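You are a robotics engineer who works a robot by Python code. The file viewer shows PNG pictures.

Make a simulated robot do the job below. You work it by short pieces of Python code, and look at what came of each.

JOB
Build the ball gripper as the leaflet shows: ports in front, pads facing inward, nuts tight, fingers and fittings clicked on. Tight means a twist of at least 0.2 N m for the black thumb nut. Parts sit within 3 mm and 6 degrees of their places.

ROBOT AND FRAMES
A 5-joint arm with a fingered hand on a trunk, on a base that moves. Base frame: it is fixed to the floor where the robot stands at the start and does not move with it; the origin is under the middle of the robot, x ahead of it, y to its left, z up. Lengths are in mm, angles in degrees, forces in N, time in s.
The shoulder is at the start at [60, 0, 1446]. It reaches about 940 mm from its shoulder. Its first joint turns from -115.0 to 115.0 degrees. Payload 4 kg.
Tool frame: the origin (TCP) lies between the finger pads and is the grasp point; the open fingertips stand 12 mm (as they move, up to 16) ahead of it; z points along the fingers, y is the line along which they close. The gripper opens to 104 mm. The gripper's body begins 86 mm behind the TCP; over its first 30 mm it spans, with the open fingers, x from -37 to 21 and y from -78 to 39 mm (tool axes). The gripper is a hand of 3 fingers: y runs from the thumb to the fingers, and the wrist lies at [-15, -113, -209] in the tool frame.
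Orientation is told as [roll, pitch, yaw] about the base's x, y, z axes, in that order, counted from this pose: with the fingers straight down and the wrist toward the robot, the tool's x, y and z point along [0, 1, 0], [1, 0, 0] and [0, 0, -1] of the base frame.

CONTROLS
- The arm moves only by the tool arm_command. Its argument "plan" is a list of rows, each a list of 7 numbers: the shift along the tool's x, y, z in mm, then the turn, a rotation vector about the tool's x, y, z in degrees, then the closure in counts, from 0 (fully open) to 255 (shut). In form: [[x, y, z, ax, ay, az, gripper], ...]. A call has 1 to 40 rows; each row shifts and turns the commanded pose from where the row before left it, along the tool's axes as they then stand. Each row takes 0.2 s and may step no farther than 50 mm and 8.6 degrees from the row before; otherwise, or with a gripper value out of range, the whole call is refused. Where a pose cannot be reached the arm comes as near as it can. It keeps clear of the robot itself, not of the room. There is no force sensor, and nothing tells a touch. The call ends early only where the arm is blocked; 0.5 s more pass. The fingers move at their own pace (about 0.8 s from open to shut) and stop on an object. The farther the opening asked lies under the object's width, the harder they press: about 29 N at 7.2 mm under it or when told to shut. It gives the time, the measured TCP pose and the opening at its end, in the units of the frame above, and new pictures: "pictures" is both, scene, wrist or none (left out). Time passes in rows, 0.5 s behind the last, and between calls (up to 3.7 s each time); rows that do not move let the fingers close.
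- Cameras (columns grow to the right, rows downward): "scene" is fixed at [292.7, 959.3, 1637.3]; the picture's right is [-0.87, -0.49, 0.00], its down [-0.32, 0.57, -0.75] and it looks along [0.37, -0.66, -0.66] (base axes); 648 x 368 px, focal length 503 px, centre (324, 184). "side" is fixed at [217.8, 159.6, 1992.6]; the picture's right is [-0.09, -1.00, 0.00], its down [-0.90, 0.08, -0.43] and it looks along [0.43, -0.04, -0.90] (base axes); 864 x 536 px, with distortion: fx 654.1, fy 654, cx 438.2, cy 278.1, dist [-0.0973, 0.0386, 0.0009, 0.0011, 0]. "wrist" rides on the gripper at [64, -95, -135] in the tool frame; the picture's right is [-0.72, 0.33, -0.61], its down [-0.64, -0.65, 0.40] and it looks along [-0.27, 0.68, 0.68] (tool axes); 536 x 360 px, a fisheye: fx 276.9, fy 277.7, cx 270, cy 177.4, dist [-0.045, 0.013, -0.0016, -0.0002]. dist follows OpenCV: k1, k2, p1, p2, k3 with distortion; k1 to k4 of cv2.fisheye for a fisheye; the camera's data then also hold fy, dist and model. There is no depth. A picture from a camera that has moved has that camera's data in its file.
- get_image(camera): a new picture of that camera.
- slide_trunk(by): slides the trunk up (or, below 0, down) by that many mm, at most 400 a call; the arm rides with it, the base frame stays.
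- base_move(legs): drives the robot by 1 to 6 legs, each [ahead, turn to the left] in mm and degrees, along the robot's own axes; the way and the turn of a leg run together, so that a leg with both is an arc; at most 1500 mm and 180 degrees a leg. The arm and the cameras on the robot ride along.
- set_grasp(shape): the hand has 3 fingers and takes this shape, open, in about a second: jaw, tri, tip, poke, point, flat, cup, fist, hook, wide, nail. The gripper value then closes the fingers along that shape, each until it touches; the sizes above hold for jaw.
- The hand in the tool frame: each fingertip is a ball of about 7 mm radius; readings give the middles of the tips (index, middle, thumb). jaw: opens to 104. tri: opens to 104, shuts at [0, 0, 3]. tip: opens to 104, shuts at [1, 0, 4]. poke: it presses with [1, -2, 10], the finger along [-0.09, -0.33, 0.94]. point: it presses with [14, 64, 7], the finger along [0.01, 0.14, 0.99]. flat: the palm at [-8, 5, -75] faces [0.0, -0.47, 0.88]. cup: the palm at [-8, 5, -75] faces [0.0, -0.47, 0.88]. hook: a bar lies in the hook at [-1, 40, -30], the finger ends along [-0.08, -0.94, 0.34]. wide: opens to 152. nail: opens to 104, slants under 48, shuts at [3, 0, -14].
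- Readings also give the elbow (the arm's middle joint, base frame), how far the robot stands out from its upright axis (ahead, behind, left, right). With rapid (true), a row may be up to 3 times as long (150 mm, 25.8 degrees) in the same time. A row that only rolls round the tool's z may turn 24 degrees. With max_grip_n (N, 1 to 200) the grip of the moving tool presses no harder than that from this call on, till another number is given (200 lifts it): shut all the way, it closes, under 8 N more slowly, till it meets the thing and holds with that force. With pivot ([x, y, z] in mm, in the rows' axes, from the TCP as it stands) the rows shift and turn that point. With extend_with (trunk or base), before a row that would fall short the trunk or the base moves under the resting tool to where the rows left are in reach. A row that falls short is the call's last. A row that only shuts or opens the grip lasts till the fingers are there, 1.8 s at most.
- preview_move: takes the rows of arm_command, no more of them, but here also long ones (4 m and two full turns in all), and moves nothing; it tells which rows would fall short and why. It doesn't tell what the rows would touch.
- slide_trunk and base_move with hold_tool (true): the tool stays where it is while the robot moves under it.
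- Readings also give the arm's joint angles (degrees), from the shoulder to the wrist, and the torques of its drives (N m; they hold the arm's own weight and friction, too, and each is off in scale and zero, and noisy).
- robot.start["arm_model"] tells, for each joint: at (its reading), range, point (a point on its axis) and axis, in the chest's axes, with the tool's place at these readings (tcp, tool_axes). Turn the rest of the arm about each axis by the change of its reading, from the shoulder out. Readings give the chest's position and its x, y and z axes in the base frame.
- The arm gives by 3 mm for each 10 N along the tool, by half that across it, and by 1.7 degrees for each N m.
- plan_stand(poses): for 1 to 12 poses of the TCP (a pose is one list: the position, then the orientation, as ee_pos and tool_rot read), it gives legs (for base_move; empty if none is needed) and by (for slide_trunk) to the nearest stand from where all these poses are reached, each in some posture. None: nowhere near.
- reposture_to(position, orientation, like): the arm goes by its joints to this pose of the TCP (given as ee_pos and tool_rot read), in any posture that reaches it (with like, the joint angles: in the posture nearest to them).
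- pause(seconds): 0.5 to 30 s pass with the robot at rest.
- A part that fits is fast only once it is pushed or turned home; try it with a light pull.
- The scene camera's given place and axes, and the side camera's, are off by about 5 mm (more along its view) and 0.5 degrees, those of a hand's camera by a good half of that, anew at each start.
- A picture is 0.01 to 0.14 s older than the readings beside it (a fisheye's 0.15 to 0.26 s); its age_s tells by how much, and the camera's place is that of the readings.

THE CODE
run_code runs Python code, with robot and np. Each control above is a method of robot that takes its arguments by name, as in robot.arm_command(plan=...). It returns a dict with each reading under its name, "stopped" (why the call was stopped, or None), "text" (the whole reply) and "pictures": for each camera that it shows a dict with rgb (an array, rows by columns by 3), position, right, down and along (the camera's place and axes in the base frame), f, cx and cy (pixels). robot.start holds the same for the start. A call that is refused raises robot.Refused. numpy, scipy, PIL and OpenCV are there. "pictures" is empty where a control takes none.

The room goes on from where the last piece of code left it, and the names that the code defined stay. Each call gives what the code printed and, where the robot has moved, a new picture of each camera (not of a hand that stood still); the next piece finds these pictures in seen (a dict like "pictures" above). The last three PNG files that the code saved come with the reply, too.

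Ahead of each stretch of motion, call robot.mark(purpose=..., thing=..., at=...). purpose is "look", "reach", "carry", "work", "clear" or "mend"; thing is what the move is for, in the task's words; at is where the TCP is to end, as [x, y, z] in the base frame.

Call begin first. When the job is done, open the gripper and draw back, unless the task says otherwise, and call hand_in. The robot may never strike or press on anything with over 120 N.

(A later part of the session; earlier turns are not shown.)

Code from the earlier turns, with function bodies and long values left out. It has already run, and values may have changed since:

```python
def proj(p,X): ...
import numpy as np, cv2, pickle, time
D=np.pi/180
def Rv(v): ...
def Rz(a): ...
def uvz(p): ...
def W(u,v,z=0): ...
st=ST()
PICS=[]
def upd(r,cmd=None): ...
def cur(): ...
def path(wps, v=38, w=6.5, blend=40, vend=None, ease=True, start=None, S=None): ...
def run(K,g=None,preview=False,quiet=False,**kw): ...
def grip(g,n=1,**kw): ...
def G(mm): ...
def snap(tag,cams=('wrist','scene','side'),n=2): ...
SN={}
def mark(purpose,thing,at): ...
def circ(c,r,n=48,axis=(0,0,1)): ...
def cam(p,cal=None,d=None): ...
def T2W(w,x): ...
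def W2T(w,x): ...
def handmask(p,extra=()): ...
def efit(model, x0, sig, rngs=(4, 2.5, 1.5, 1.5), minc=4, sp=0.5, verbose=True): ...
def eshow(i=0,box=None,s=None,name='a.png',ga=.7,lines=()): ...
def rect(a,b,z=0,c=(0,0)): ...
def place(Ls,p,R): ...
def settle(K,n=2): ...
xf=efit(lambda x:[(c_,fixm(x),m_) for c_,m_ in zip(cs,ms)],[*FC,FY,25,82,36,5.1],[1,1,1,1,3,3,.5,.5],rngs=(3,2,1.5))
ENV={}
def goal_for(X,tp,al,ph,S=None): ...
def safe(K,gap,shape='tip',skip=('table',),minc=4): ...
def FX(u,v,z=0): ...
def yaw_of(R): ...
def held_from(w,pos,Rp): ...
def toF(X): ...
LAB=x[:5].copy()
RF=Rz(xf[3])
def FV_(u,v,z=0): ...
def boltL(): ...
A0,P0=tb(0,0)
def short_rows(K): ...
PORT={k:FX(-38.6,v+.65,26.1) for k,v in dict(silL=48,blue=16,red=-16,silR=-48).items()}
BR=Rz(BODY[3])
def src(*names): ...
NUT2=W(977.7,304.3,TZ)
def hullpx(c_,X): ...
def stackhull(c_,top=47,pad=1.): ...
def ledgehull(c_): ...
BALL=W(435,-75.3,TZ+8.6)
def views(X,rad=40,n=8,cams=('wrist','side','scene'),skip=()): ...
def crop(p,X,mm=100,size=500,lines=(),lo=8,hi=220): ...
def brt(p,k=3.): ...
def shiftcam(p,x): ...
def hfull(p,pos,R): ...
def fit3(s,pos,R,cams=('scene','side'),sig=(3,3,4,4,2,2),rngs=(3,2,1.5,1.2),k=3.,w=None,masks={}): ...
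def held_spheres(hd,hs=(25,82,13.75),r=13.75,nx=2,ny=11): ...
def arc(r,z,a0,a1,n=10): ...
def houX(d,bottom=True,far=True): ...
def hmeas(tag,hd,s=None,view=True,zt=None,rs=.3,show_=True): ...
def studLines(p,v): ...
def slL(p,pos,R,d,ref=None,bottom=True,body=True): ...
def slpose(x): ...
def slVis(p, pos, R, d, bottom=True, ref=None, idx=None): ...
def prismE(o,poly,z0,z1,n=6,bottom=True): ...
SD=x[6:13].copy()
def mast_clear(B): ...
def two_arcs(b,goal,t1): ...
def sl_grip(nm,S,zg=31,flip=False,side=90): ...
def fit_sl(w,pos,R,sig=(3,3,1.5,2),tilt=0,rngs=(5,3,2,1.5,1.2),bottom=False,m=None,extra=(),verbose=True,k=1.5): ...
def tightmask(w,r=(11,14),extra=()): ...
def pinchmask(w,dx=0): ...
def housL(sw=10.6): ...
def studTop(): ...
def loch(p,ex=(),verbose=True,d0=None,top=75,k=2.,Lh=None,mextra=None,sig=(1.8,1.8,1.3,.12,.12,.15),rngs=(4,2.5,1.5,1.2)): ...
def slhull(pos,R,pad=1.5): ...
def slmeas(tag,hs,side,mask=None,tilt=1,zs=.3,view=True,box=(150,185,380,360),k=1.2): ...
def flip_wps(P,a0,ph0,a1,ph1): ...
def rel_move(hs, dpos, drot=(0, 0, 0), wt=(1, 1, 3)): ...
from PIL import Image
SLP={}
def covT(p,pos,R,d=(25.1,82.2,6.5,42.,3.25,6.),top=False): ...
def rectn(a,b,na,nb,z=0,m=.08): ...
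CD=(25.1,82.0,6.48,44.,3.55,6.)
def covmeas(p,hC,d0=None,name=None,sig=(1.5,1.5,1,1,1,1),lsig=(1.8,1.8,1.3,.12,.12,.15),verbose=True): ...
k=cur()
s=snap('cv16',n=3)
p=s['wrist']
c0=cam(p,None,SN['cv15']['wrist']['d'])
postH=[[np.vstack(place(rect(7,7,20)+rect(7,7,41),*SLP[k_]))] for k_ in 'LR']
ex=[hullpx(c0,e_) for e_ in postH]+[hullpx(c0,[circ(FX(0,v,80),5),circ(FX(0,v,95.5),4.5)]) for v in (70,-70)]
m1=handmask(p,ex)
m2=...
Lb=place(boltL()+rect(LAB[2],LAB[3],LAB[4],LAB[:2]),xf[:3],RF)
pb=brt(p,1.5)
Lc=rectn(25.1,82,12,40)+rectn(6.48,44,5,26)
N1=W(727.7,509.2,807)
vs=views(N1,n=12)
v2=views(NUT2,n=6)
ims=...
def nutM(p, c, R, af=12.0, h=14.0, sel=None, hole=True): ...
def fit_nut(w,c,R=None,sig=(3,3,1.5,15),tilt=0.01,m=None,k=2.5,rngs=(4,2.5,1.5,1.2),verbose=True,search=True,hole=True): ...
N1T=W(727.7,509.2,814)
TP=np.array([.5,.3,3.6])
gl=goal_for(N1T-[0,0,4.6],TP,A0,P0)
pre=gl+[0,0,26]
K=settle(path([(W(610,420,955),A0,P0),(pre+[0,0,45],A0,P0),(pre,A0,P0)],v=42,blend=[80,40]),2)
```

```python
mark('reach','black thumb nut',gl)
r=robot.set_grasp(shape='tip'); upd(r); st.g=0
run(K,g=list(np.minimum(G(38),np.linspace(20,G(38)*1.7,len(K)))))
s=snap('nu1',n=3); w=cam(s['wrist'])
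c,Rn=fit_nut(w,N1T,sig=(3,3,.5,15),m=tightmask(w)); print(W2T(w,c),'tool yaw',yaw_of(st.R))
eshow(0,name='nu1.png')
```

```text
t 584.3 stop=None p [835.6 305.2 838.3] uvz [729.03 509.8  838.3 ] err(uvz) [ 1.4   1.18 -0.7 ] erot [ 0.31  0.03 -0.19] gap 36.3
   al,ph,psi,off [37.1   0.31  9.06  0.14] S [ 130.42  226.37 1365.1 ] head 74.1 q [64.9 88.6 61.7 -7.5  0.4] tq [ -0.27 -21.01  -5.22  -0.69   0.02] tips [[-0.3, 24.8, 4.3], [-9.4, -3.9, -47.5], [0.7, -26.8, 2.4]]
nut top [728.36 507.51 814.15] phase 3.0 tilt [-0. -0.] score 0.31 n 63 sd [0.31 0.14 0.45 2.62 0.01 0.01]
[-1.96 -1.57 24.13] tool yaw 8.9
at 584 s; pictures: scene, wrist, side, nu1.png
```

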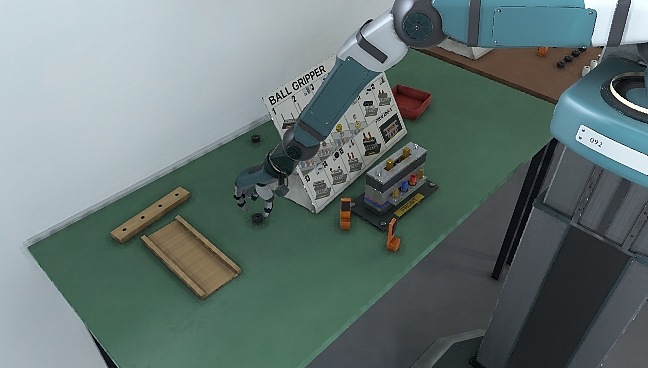

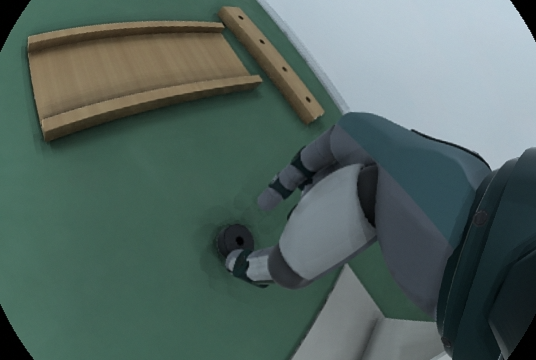

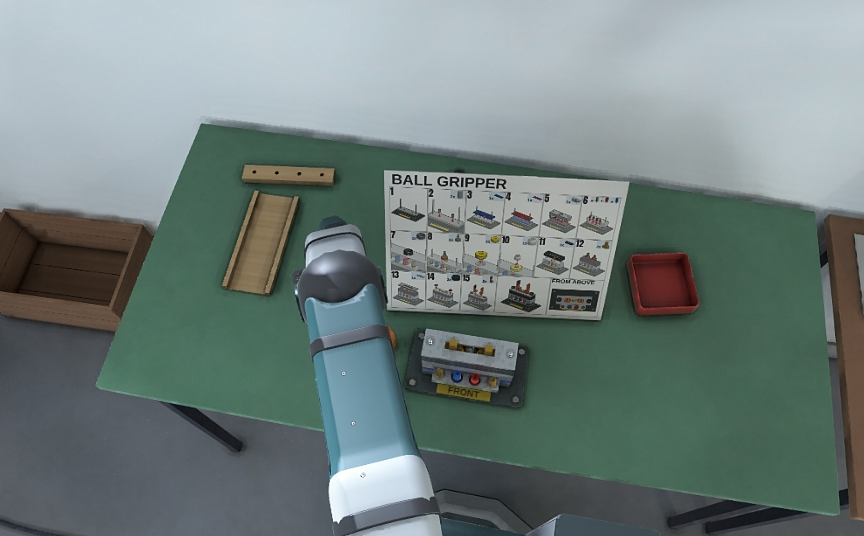

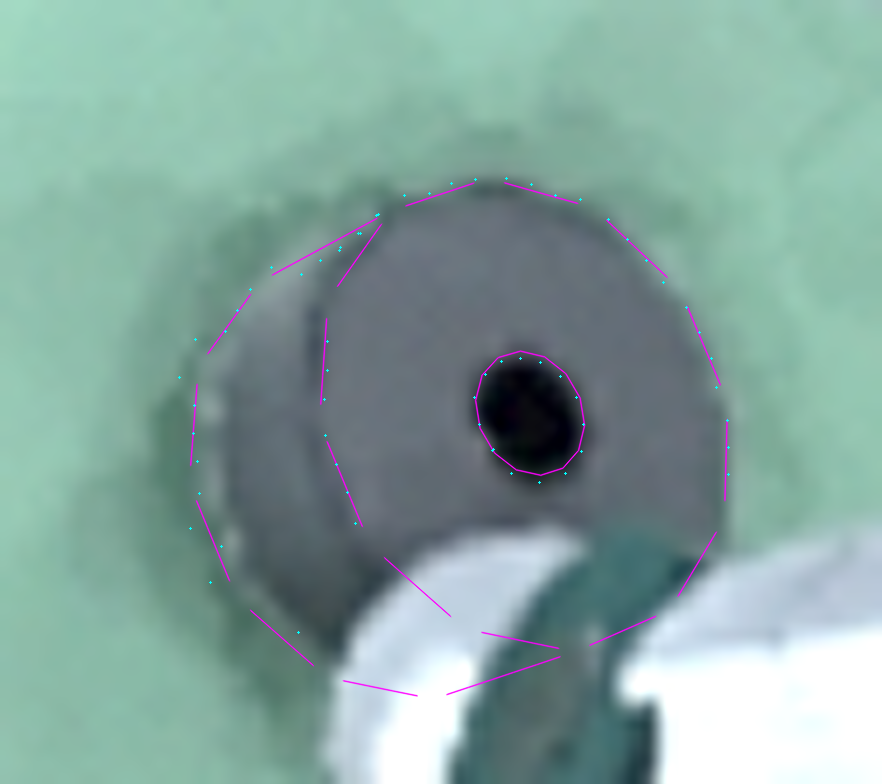

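```python
h=W2T(w,c); gl=st.cp+st.R@(h-[.4,-.5,-1.0]); gl[2]=813.2
print(uvz(gl))
K=settle(path([(gl+[0,0,12],A0,P0),(gl,A0,P0)],v=14,blend=6),1)
run(K)
s=snap('nu2',('wrist',),n=3); w=cam(s['wrist'])
c,Rn=fit_nut(w,c,sig=(3,3,.5,15),m=tightmask(w)); h=W2T(w,c); print(h)
if abs(h[0]-.4)<1.6 and abs(h[1])<3 and abs(h[2]+1)<1.6:
    grip(255,1,max_grip_n=12)
    s=snap('nu3',('wrist',),n=3); w=cam(s['wrist'])
    c,Rn=fit_nut(w,c,sig=(3,3,.5,15),m=tightmask(w)); print(W2T(w,c))
eshow(0,name='nu3.png')
```

```text
[727.59 506.17 813.2 ]
t 585.4 stop=None p [832.8 303.3 812.2] uvz [726.81 507.24 812.2 ] err(uvz) [-0.78  1.07 -1.  ] erot [ 0.18  0.08 -0.09] gap 36.3
   al,ph,psi,off [37.    0.25  8.97  0.06] S [ 130.52  226.39 1365.09] head 74.1 q [65.1 93.  57.1 -7.2  0.3] tq [ -0.09 -20.48  -5.4   -0.64   0.04] tips [[-0.3, 24.8, 4.3], [-9.4, -3.9, -47.5], [0.7, -26.8, 2.4]]
nut top [725.44 508.15 813.52] phase -10.5 tilt [-0. -0.] score 0.36 n 73 sd [0.3  0.15 0.41 1.66 0.01 0.01]
[ 1.39 -0.89 -1.32]
t 586.9 stop=None p [832.9 303.3 812.4] uvz [726.91 507.27 812.4 ] err(uvz) [-0.68  1.1  -0.8 ] erot [ 0.22 -0.01 -0.09] gap 18.3
   al,ph,psi,off [37.1   0.25  8.97  0.06] S [ 130.52  226.39 1365.1 ] head 74.1 q [65.1 93.  57.2 -7.3  0.3] tq [ -0.36 -20.27  -5.62  -0.62   0.03] tips [[2.7, 14.8, 4.3], [-9.2, -4.0, -52.8], [-0.9, -19.2, 2.4]]
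nut top [726.69 507.06 813.12] phase 9.0 tilt [-0.  0.] score 0.27 n 45 sd [0.35 0.16 0.44 2.65 0.01 0.01]
[-0.1  -0.28 -0.72]
at 587 s; pictures: scene, wrist, side, nu3.png
```

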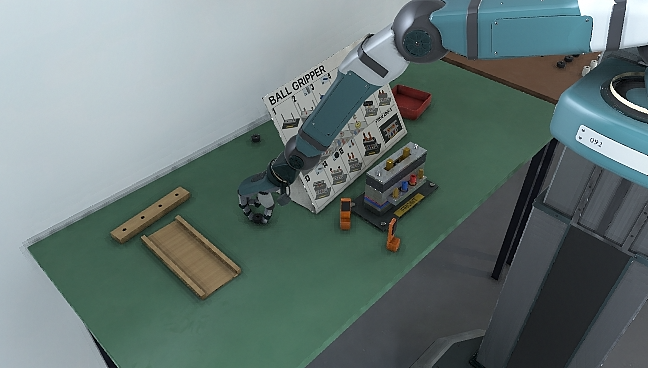

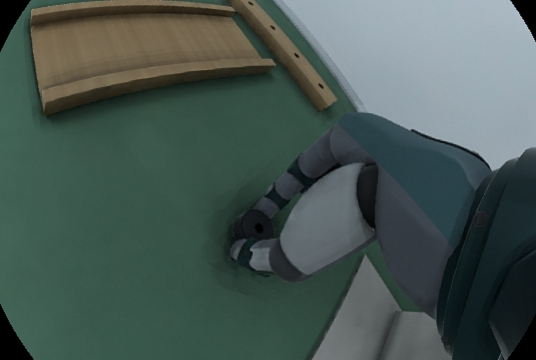

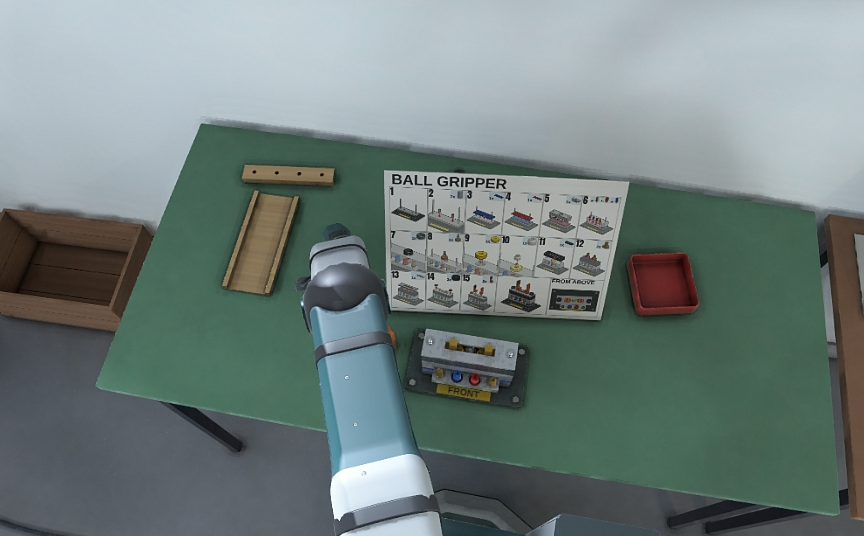

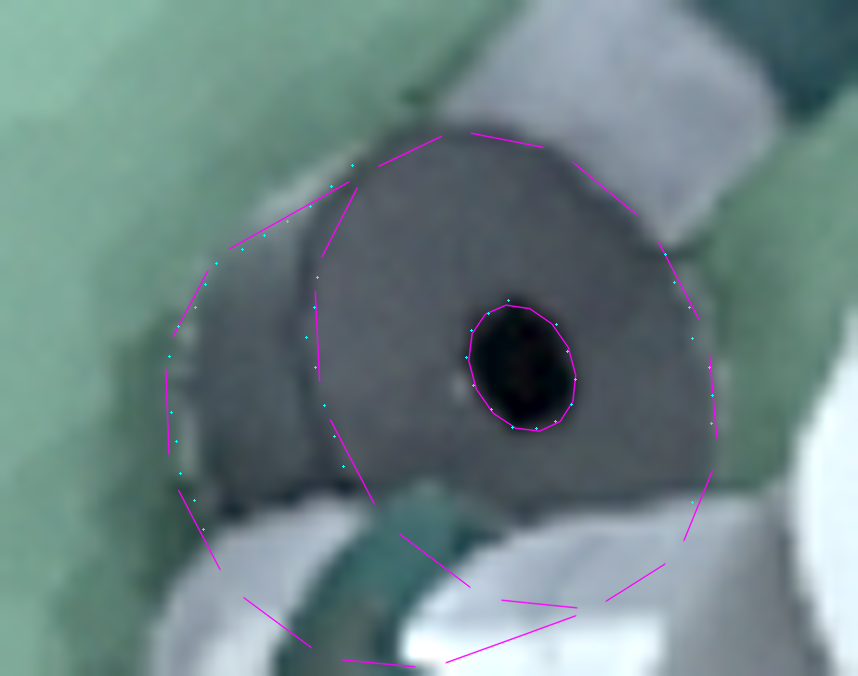

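```python
hN=held_from(w,c,Rn); ENV.pop('nut1',None)
HELD=np.array([np.r_[hN[0]+[0,0,7],14.]])
gl=goal_for(FX(0,-70,116.5),hN[0],A0,P0)
K=settle(path([(st.cp+W(-10,-3,70),A0,P0),(W(610,400,968),A0,P0),(gl+W(0,10,22),A0,P0),(gl,A0,P0)],v=36,blend=[45,70,20]),2)
if safe(K[1:],24,'tip',skip=('table',),minc=0) and not short_rows(K)[0]:
    mark('carry','black thumb nut',FX(0,-70,100))
    run(K)
    s=snap('nu4',n=4); w=cam(s['wrist'])
    Image.fromarray(np.hstack([crop(w,FX(0,-60,95),45,900,lines=studTop()),crop(s['scene'],FX(0,-50,95),60,900)])).save('nu4.png')
```

```text
clear [(0.9, 'studR', 'held', 14), (15.0, 'stack', 'held', 14), (17.0, 'postR', 'held', 12), (19.0, 'postL', 'held', 10)] reach 613 n 17 OK (array([ 65.,  54.,  69., -42.,  -0.]), array([101.,  83., 129., -10.,   0.]))
t 590.9 stop=None p [572.9   2.8 950. ] uvz [552.92 150.02 950.  ] err(uvz) [ 0.36 -1.12  0.34] erot [ 0.12  0.08 -0.06] gap 18.4
   al,ph,psi,off [ 36.9   -0.06 -27.25   0.17] S [ 130.54  226.3  1365.1 ] head 74.1 q [101.1  57.7 126.7 -41.3   0.1] tq [ -0.29 -15.52  -1.42  -0.6    0.01] tips [[-0.3, 15.1, 4.3], [-7.8, -3.2, -59.0], [3.2, -17.7, 3.4]]
at 591 s; pictures: scene, wrist, side, nu4.png
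```

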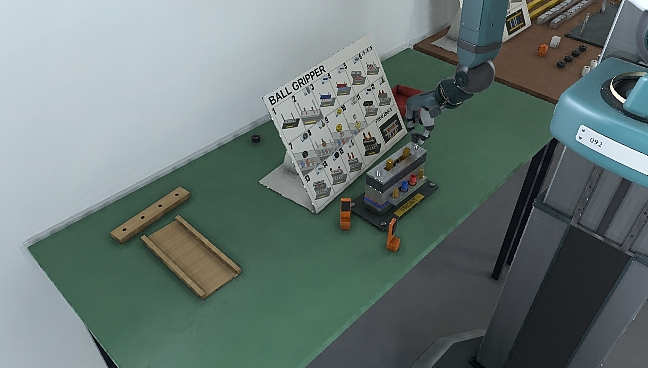

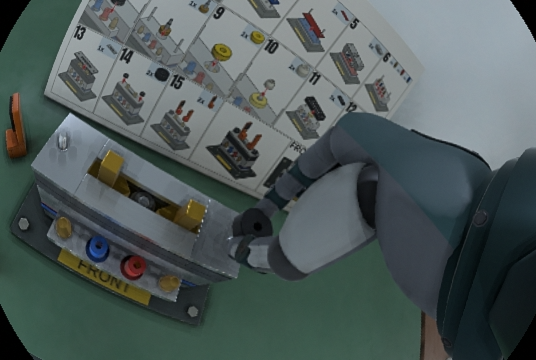

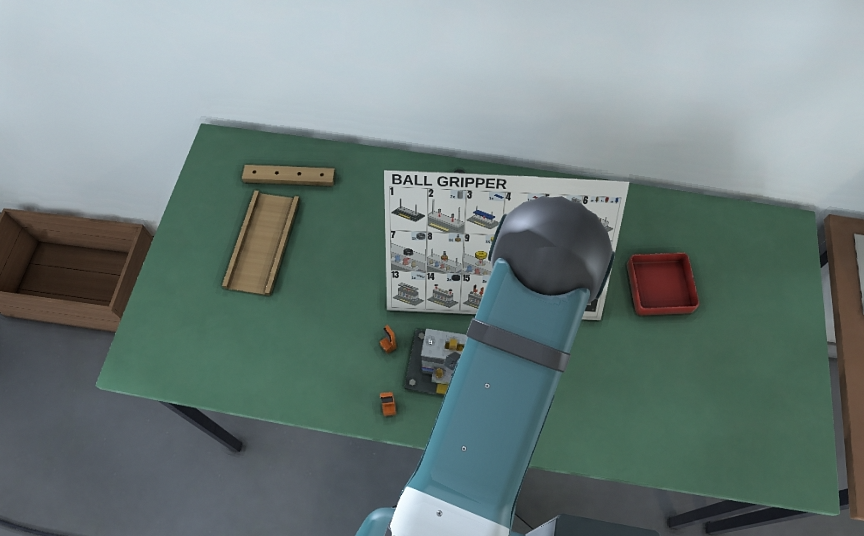

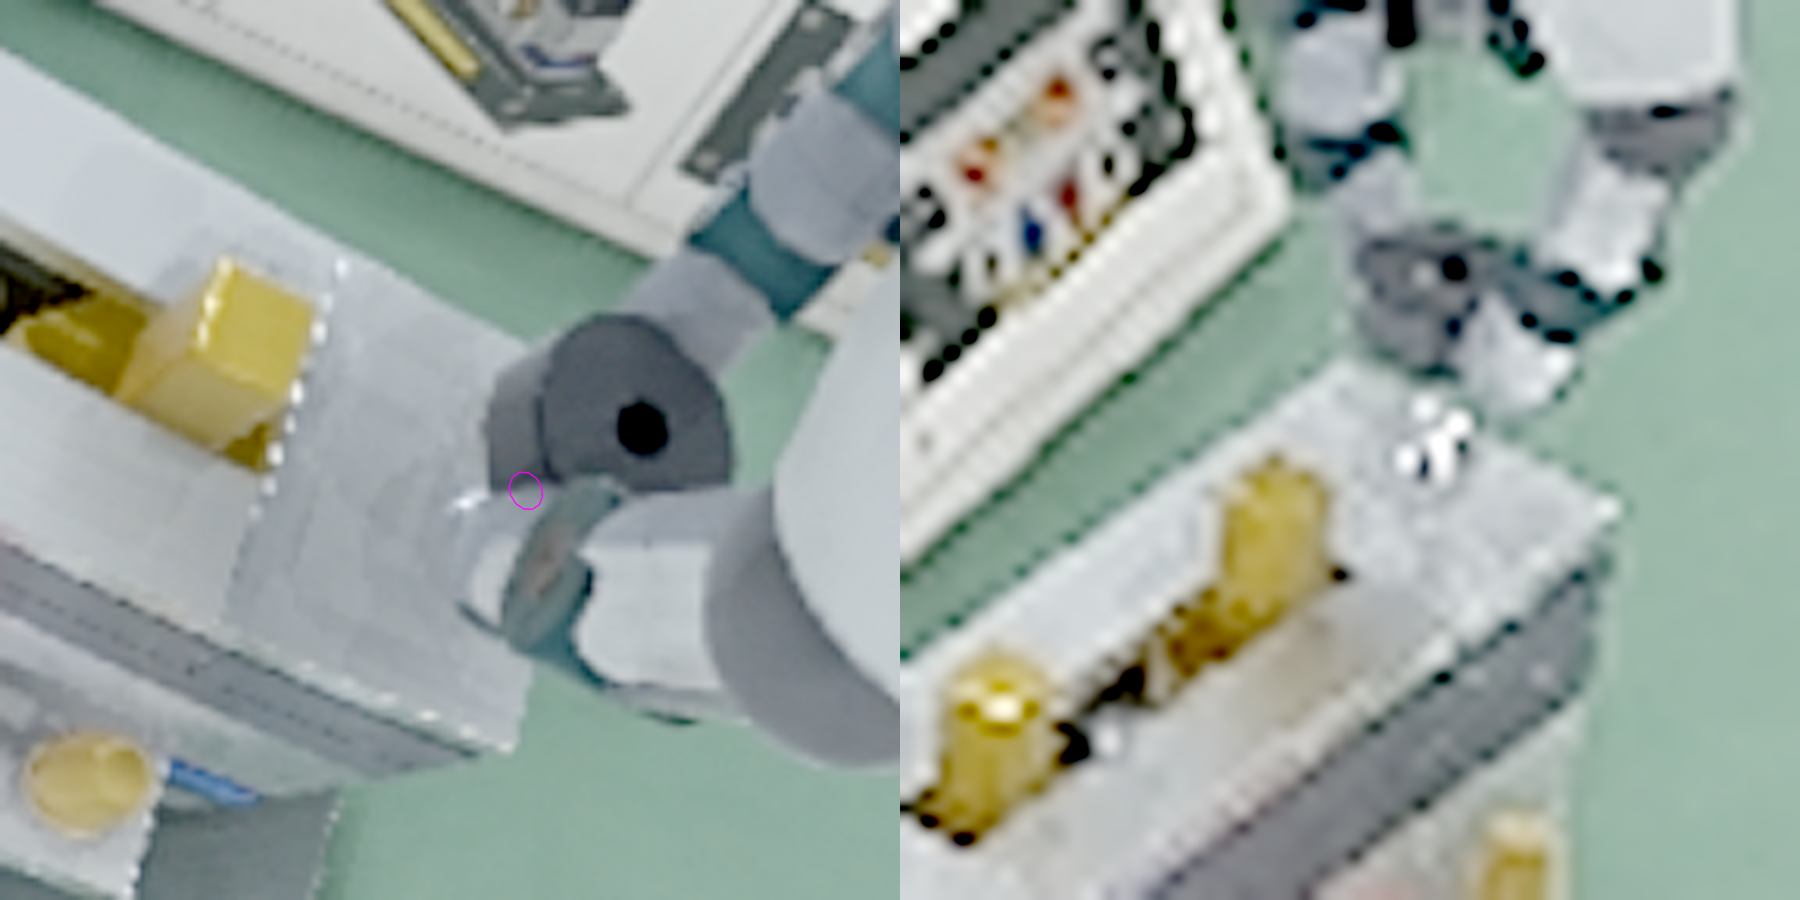

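```python
CVP=np.array([-.2,.2,.5,0,0,-.3])   # cover offset in F
def cvpose(x=None):
    x=CVP if x is None else x; return FX(x[0],x[1],80.5+x[2]),RF@Rv(x[3:]*D)
LCV=rectn(25.1,82,12,40)+rectn(6.48,44,5,26)
LBP=place(boltL()+rect(LAB[2],LAB[3],LAB[4],LAB[:2]),xf[:3],RF)
def fixmasks(p,c0,ex=()):
    postH=[[np.vstack(place(rect(7.5,7.5,19)+rect(7.5,7.5,41.5),*SLP[k_]))] for k_ in 'LR']
    exh=[hullpx(c0,e_) for e_ in ex]
    e1=[hullpx(c0,e_) for e_ in postH]+[hullpx(c0,[circ(FX(0,v,80),5),circ(FX(0,v,95.5),4.5)]) for v in (70,-70)]
    m1=handmask(p,e1+exh); m2=handmask(p,exh+e1+[stackhull(c0,82),ledgehull(c0),hullpx(c0,[circ(PORT[k_],9) for k_ in PORT]+[circ(PORT[k_]+[0,0,24],9) for k_ in PORT])])
    return m1,m2
def locc(p,ex=(),d0=None,sig=(1.8,1.8,1.3,.12,.12,.15),k=1.5,verbose=True,rngs=(4,2.5,1.5,1.2)):
    p.pop('d',None); d0=np.r_[FV_(0,.8,.4),0,0,0] if d0 is None else d0; c0=cam(p,None,d0); m1,m2=fixmasks(p,c0,ex); pb=brt(p,k); La=place(LCV,*cvpose())
    p['d']=efit(lambda d:[(cam(pb,None,d),La,m1),(cam(pb,None,d),LBP,m2)],d0,sig,rngs=rngs,verbose=verbose,minc=3)
    return cam(p)
def nuthull(c,r=14.5): return [circ(c+[0,0,1],r),circ(c-[0,0,15],r)]
p=SN['nu4']['wrist']; w=cam(p)
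c,Rn=fit_nut(w,T2W(w,hN[0]),sig=(2,2,.5,15),tilt=3,m=tightmask(w)); hN2=held_from(w,c,Rn); print(hN2[0]); imn=eshow(0,name=None,s=12,box=(220,195,285,258))
ps=[SN['cv16']['wrist'],p]; d0=np.r_[FV_(0,.8,.4),0,0,0]
for q in ps: q.pop('d',None)
ms=[fixmasks(q,cam(q,None,d0),[nuthull(c)] if q is p else []) for q in ps]; pbs=[brt(q,1.5) for q in ps]
def mdl(x):
    La=place(LCV,*cvpose(x[:6])); o=[]
    for i in range(2): c_=cam(pbs[i],None,x[6+6*i:12+6*i]); o+=[(c_,La,ms[i][0]),(c_,LBP,ms[i][1])]
    return o
x=efit(mdl,np.r_[np.zeros(6),d0,d0],np.r_[.5,.5,1.5,1,1,.5,[1.8,1.8,1.3,.12,.12,.15]*2],minc=3)
Image.fromarray(np.hstack([imn,eshow(2,name=None,s=3,box=(0,100,280,352))])).save('nu5.png')
```

```text
nut top [553.57 151.51 950.55] phase 13.3 tilt [-2.14  5.07] score 0.34 n 46 sd [0.27 0.34 0.45 2.19 0.9  1.3 ]
[ 1.6   0.32 -0.55]
efit [-0.45  0.19  0.76 -0.98 -0.19 -0.4  -0.68  0.55 -0.56  0.04 -0.11  0.    0.21  1.02  0.58  0.04  0.13  0.  ] sd [0.18 0.19 0.29 0.21 0.23 0.12 0.23 0.25 0.25 0.09 0.08 0.06 0.23 0.24 0.28 0.09 0.09 0.05] n 414 med|e| 0.15
at 591 s; pictures: nu5.png
```

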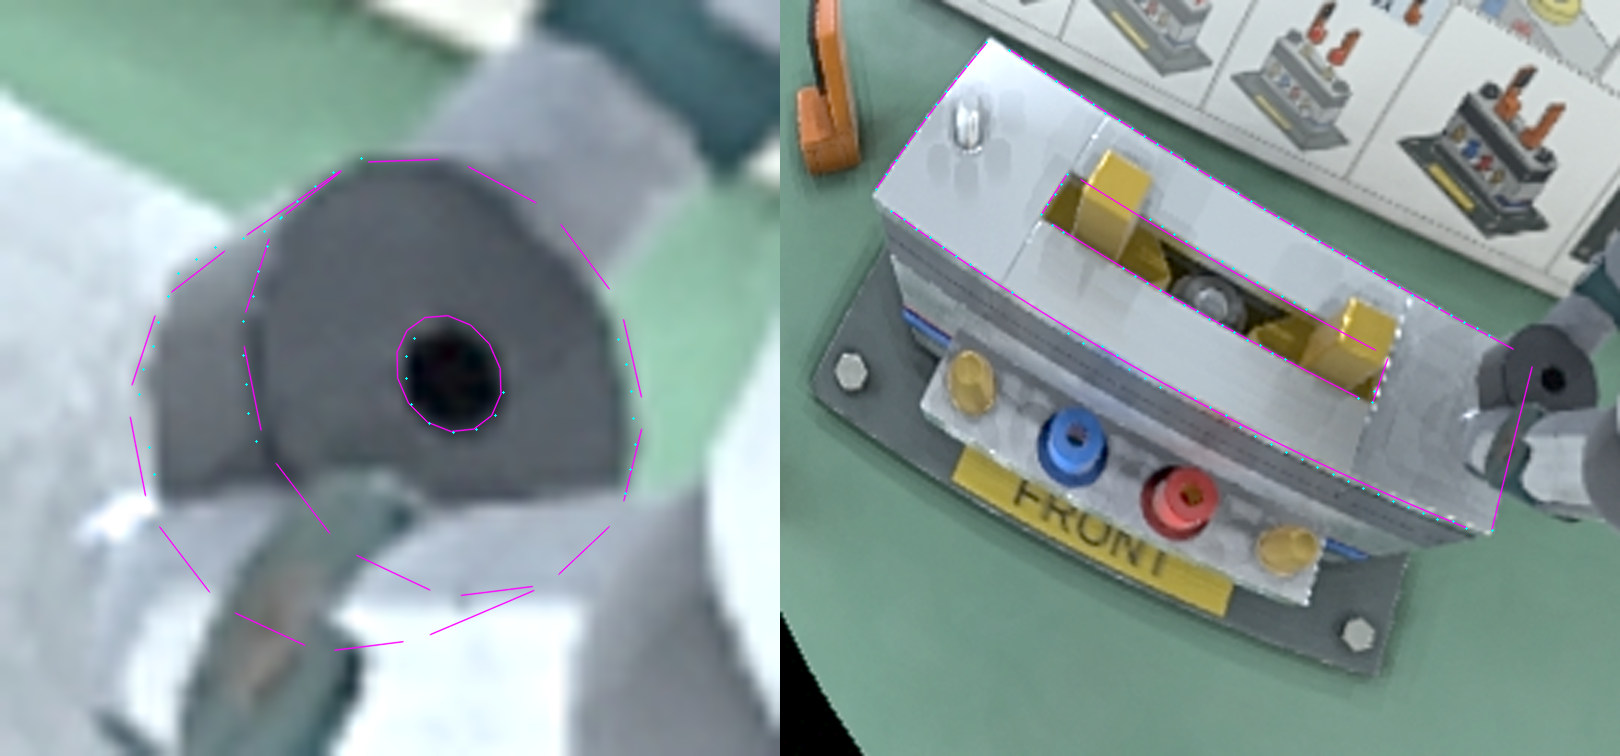

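```python
p['d']=x[12:18]; SN['cv16']['wrist']['d']=x[6:12]; CVP=x[:6].copy()
w=cam(p)
def frontrect(c_,u=-25.1,res=9,v0=-90,v1=90,z0=40,z1=90,lo=15,hi=200):
    V,Z=np.meshgrid(np.linspace(v1,v0,int((v1-v0)*res)),np.linspace(z1,z0,int((z1-z0)*res)))
    P=xf[:3]+np.c_[np.full(V.size,u),V.ravel(),Z.ravel()]@RF.T
    q=proj(c_,P).reshape(*V.shape,2).astype(np.float32); im=cv2.remap(np.asarray(c_['rgb'],np.float32),q[...,0],q[...,1],cv2.INTER_CUBIC)
    im=np.ascontiguousarray((np.clip(np.log(np.maximum(im,1)/lo)/np.log(hi/lo),0,1)*255).astype(np.uint8))
    for z in (80.5,74.5,47):
        y=int((z1-z)*res)
        for xx in range(0,im.shape[1],90): cv2.line(im,(xx,y),(xx+12,y),(255,0,255),1)
    return im
print(FX(0,0,0),xf)
Image.fromarray(np.vstack([frontrect(w),frontrect(cam(SN['cv16']['wrist'])),frontrect(cam(SN['nu1']['scene']))])).save('nu6.png')
```

```text
[590.5   71.67 833.88] [590.5   71.67 833.88 -14.86  25.    82.    36.     5.15]
at 591 s; pictures: nu6.png
```

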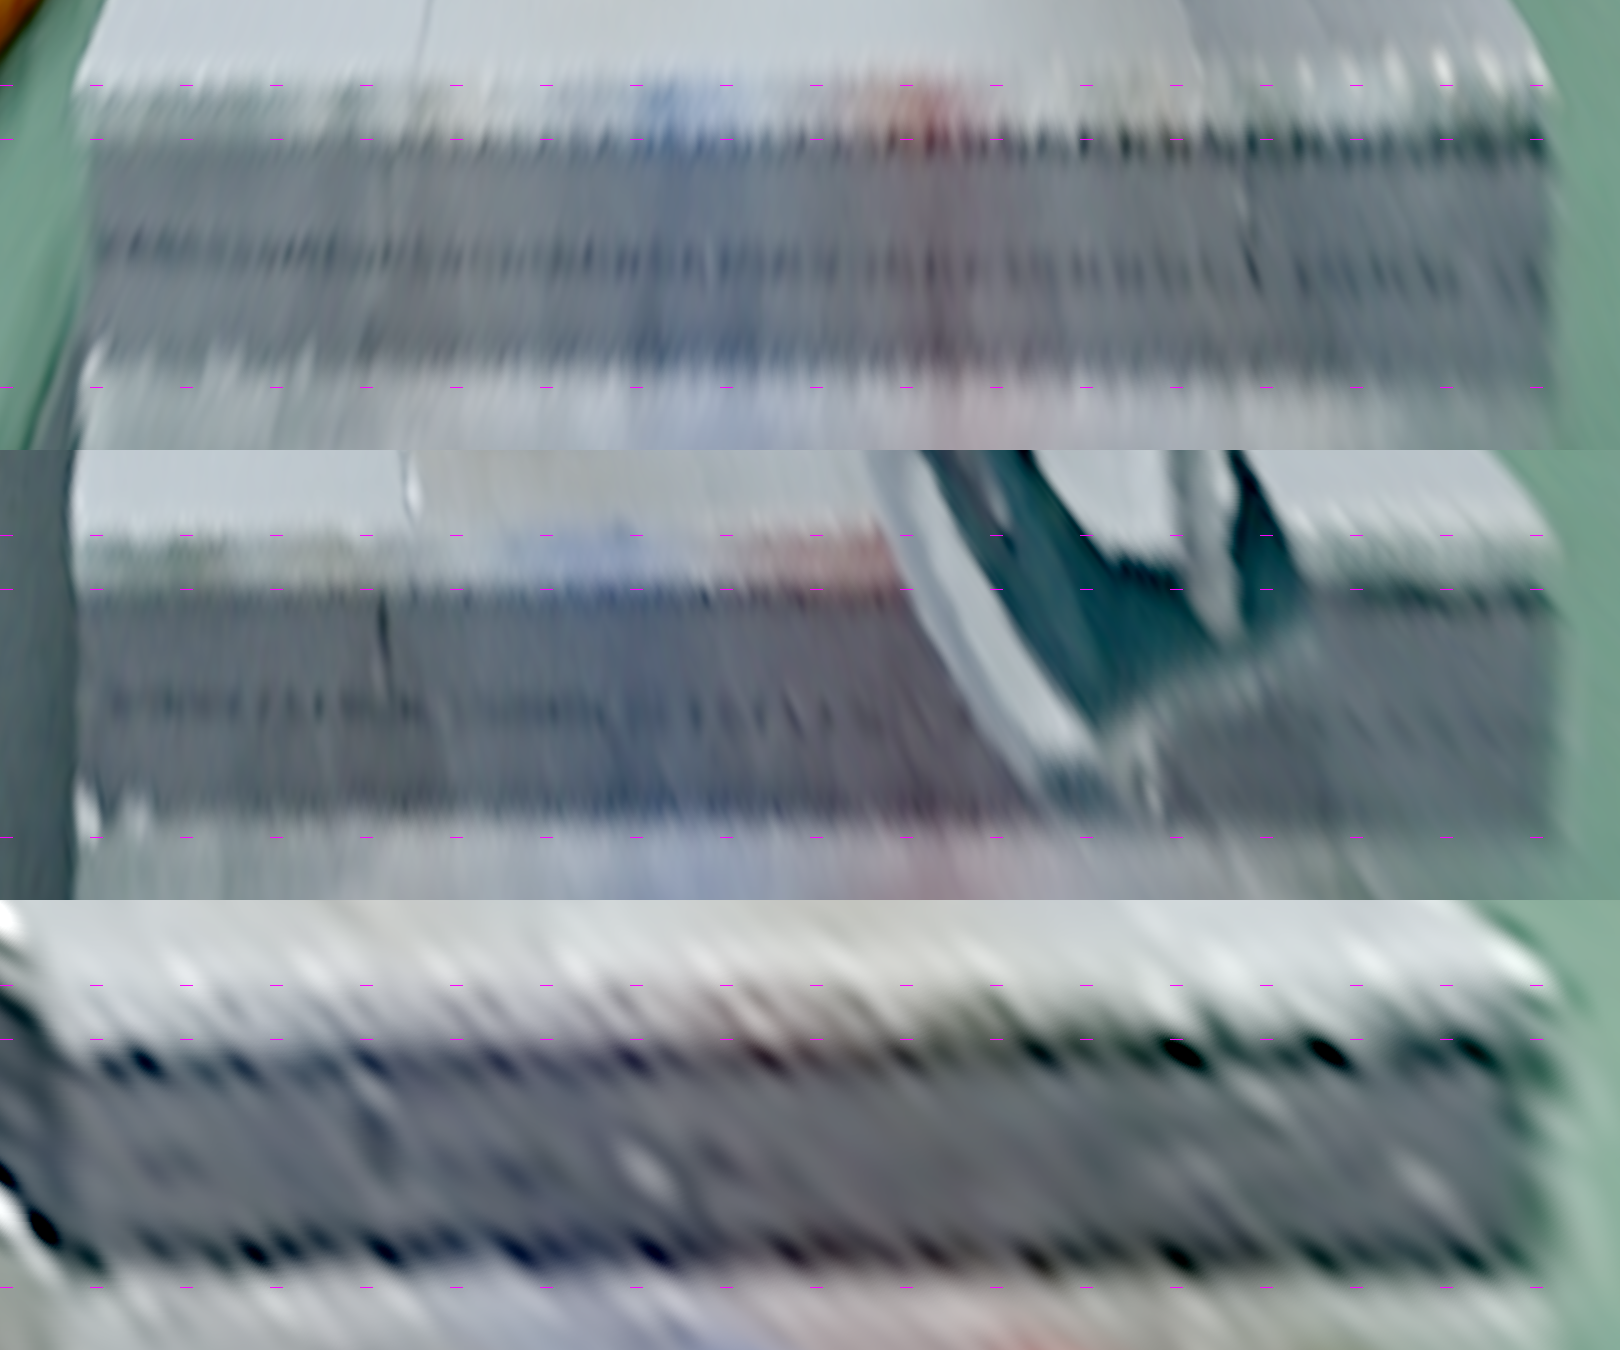

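```python
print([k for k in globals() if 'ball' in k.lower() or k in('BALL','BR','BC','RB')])
w1=cam(SN['cv1']['wrist']); w0=loch(SN['cv0']['wrist'],ex=[[np.vstack(place(rect(8,8,10)+rect(8,8,42),*SLP[k_]))] for k_ in 'LR'])
wc=cam(SN['cv16']['wrist']); wn=cam(SN['nu4']['wrist'])
for sname in 'LR':
    pos,R_=SLP[sname]
    vs_=[w1,w0] 
    Ls=[slVis(v,pos,R_,SD,False) for v in vs_]; ms=[handmask(v) for v in vs_]
    Lt=rectn(5.75,5.75,5,5,40.65,m=.25); vs2=[wc,wn]; ms2=[handmask(v) for v in vs2]
    def mk_(x): R2=Rv(np.r_[x[4],x[5],x[3]]*D)@R_; return pos+R_@[0,0,14]+FV_(*x[:3])-R2@[0,0,14],R2
    x=efit(lambda x:[(brt(v,1.5),place(L,*mk_(x)),m) for v,L,m in zip(vs_,Ls,ms)]+[(brt(v,1.5),place(Lt,*mk_(x)),m) for v,m in zip(vs2,ms2)],np.zeros(6),(1.5,2,2,2,3,3),rngs=(3,2,1.5,1.2))
    print(sname,toF(mk_(x)[0]),'rot',RF.T@np.r_[x[4],x[5],x[3]],[d[2].sum() for d in efit.dat])
    if sname=='R': ims=[eshow(i,name=None,s=9,box=tuple(np.r_[proj(efit.M[i][0],pos+[0,0,25])[0]-35,proj(efit.M[i][0],pos+[0,0,25])[0]+35].astype(int))) for i in (0,1,3)]
Image.fromarray(np.hstack(ims)).save('nu7.png')
Image.fromarray(np.hstack([crop(w1,FX(0,0,72),28,630),crop(wc,FX(0,0,72),28,630),crop(wn,FX(0,0,72),28,630)])).save('nu8.png')
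```

```text
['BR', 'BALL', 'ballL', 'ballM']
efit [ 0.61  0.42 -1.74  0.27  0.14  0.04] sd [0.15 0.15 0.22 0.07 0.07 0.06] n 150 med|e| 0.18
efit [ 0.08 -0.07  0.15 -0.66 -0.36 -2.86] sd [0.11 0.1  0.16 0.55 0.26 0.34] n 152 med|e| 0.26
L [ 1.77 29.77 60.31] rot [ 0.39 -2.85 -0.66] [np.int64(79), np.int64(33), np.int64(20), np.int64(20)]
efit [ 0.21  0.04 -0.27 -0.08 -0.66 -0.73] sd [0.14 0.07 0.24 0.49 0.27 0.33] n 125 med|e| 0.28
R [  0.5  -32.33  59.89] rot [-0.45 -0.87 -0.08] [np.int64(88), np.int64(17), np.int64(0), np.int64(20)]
at 591 s; pictures: nu7.png, nu8.png
```

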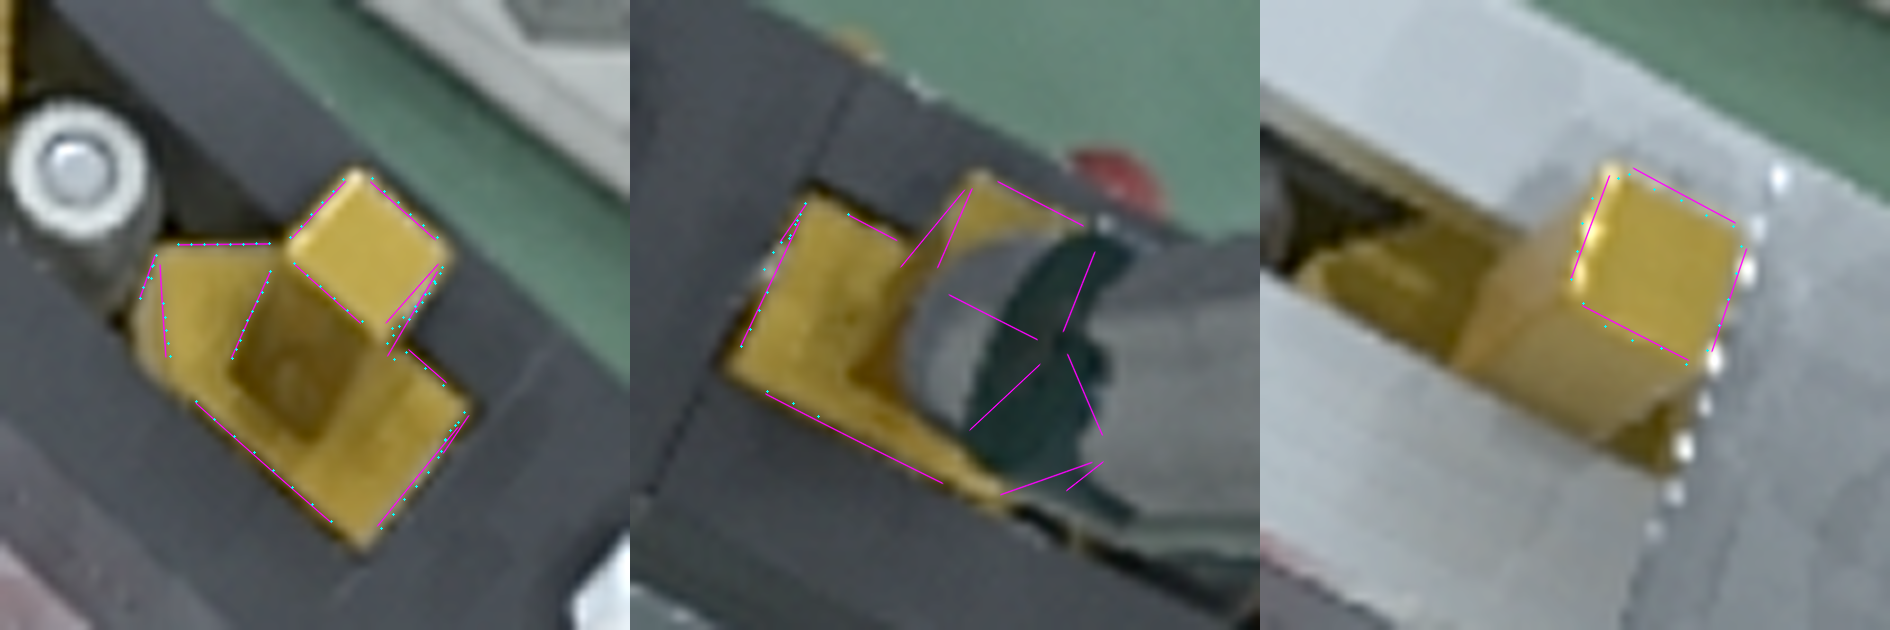

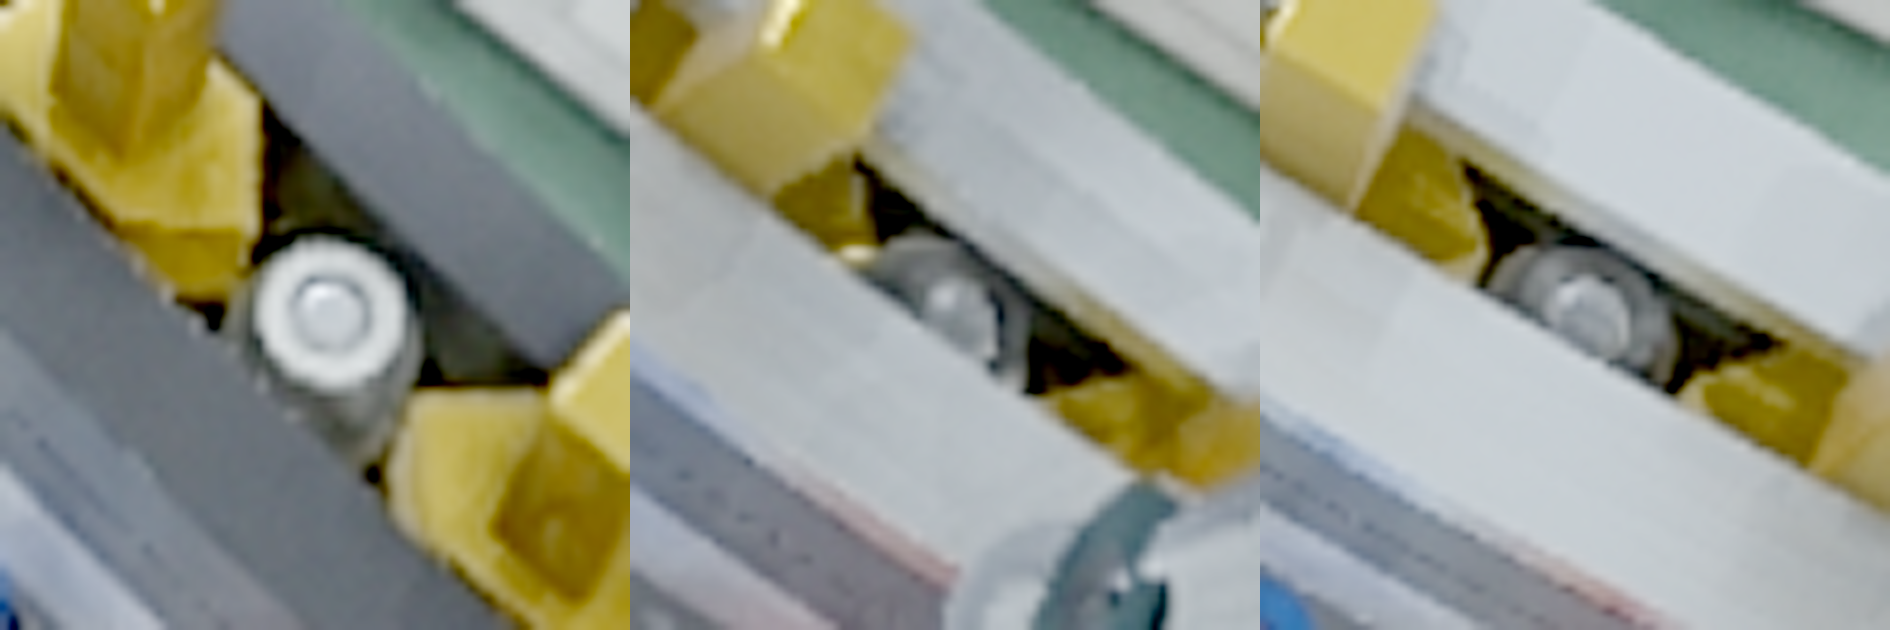

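```python
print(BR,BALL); src('ballL','ballM')
vs_=[w1,wc,wn,cam(SN['cv1']['side'])]
def mdl(x):
    c=FX(x[0],x[1],x[2]); o=[]
    o.append((brt(w1,1.5),[circ(c,x[3],24),circ(c,x[4],14)],None))
    for v in (wc,wn):
        m=np.ones(v['rgb'].shape[:2],np.uint8); cp_,cR_=cvpose(); cv2.fillPoly(m,[np.round(proj(v,np.array([[-5.5,-20,0],[5.5,-20,-6],[5.5,20,-6],[-5.5,20,0]])@cR_.T+cp_)).astype(np.int32)],0)
        o.append((brt(v,2.5),[circ(c,x[3],24),circ(c,x[4],14)],m))
    return o
for z0 in (73,76):
    x=efit(mdl,np.array([0,-.5,z0,6.3,3.]),(2,2,4,1,1),rngs=(3,2,1.5,1.2),minc=3)
ims=[eshow(i,name=None,s=14,box=tuple(np.r_[proj(efit.M[i][0],FX(0,0,74))[0]-22,proj(efit.M[i][0],FX(0,0,74))[0]+22].astype(int))) for i in (0,1,2)]
Image.fromarray(np.hstack(ims)).save('nu9.png')
```

```text
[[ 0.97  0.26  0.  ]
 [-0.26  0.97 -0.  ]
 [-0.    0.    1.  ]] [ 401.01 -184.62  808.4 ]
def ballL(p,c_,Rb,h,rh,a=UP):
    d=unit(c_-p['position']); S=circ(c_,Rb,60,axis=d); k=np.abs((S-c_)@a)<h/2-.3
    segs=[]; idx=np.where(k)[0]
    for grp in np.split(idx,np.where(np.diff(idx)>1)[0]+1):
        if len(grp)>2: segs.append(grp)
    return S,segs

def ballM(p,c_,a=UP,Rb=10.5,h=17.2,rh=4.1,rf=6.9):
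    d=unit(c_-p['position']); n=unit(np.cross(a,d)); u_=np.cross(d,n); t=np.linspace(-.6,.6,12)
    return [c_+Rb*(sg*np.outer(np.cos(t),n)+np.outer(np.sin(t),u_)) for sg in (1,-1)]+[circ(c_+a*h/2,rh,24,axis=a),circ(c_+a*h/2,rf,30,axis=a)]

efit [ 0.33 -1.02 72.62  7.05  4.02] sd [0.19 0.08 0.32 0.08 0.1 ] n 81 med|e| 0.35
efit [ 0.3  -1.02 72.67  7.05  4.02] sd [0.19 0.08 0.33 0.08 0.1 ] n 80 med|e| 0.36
at 591 s; pictures: nu9.png
```

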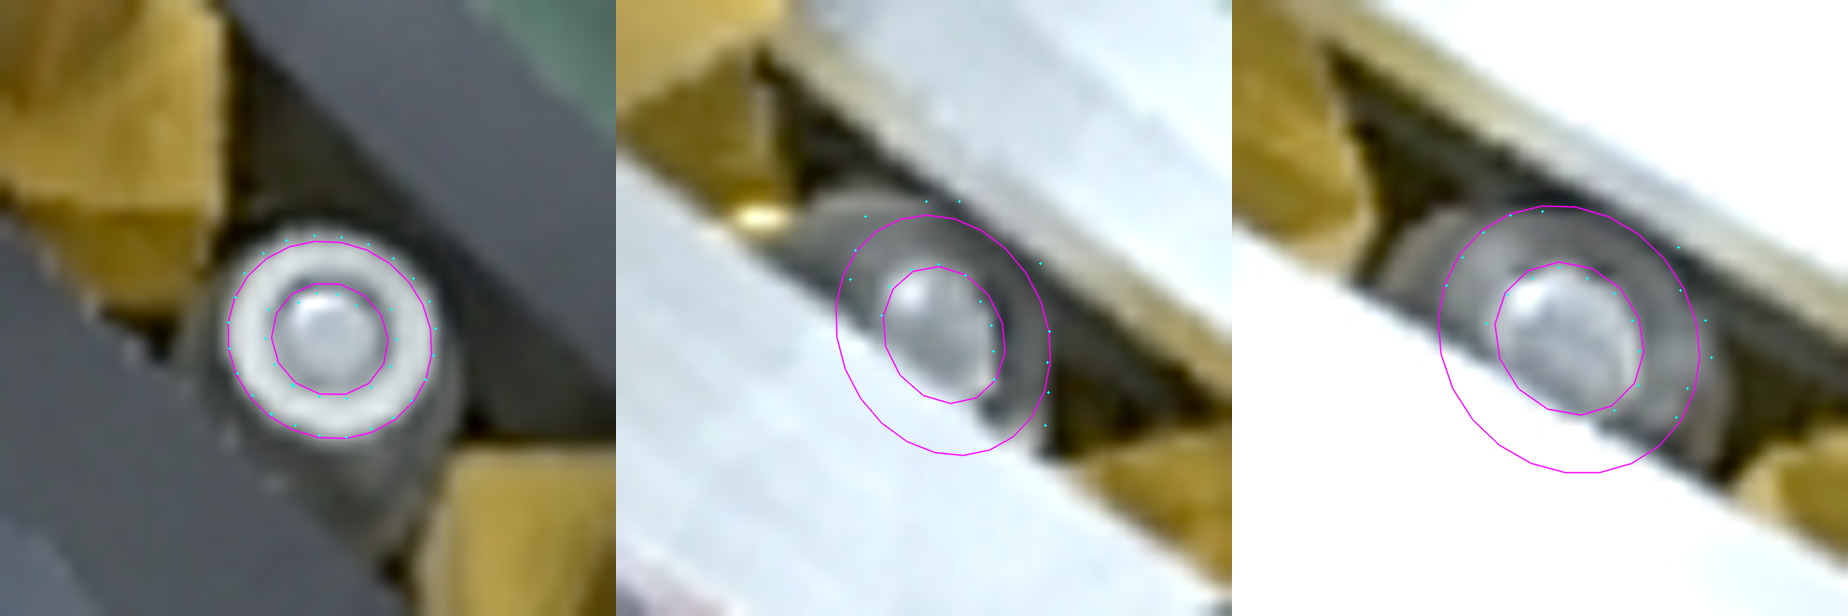

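```python
def nutmeas(p,hN,v,d0=None,name=None,tilt=1.5,sig=(1.5,1.5,.4,15)):
    p.pop('d',None); w=cam(p)
    c,Rn=fit_nut(w,T2W(w,hN[0]),w['tR']@hN[1],sig=sig,tilt=tilt,m=tightmask(w,r=(6,14)),k=2.,verbose=False); h=held_from(w,c,Rn)
    imn=eshow(0,name=None,s=12,box=(220,195,285,258)) if name else None
    d0_=np.r_[FV_(0,.8,.4),0,0,0] if d0 is None else d0
    w=locc(p,[nuthull(T2W(cam(p,None,d0_),h[0]))],d0=d0_)
    c,Rn=T2W(w,h[0]),w['tR']@h[1]
    print('nut top F',toF(c)-[0,v,0],'bottom',toF(c-14*Rn[:,2])-[0,v,0],'tilt',RF.T@Rn[:,2]/D*[1,1,0],'held',h[0],'true-cmd',toF(w['tp'])-toF(st.cp))
    if name: Image.fromarray(np.hstack([imn,eshow(0,name=None,s=3,box=(0,100,280,352))])).save(name)
    return w,h
w,h=nutmeas(SN['nu4']['wrist'],hN,-70,name='nu10.png')
print(cvpose()[0], [toF(cvpose()[0]+cvpose()[1]@[0,v,-6]) for v in (70,-70)])
# stud tips in earlier pictures
for tag in ('cv1','cv0'):
    c_=cam(SN[tag]['wrist'])
    ims.append(crop(c_,FX(0,-70,85),16,600,lines=[circ(FX(0,-70,94.5),2.1),circ(FX(0,-70,74.5),3.),circ(FX(0,-70,91.5),3.)],lo=30,hi=255)); ims.append(crop(c_,FX(0,70,85),16,600,lines=[circ(FX(0,70,94.5),2.1),circ(FX(0,70,74.5),3.),circ(FX(0,70,91.5),3.)],lo=30,hi=255))
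Image.fromarray(np.vstack([np.hstack(ims[-4:-2]),np.hstack(ims[-2:])])).save('nu11.png')
```

```text
efit [0.07 1.03 0.68 0.04 0.07 0.  ] sd [0.15 0.14 0.18 0.06 0.06 0.05] n 207 med|e| 0.14
nut top F [  0.89   1.62 117.57] bottom [  0.89   1.05 103.58] tilt [0.01 2.32 0.  ] held [ 1.74  0.06 -0.77] true-cmd [ 0.16 -0.1   1.02]
[590.11  71.96 915.15] [array([ 0.05, 70.07, 74.07]), array([ -0.92, -69.9 ,  76.46])]
at 591 s; pictures: nu10.png, nu11.png
```

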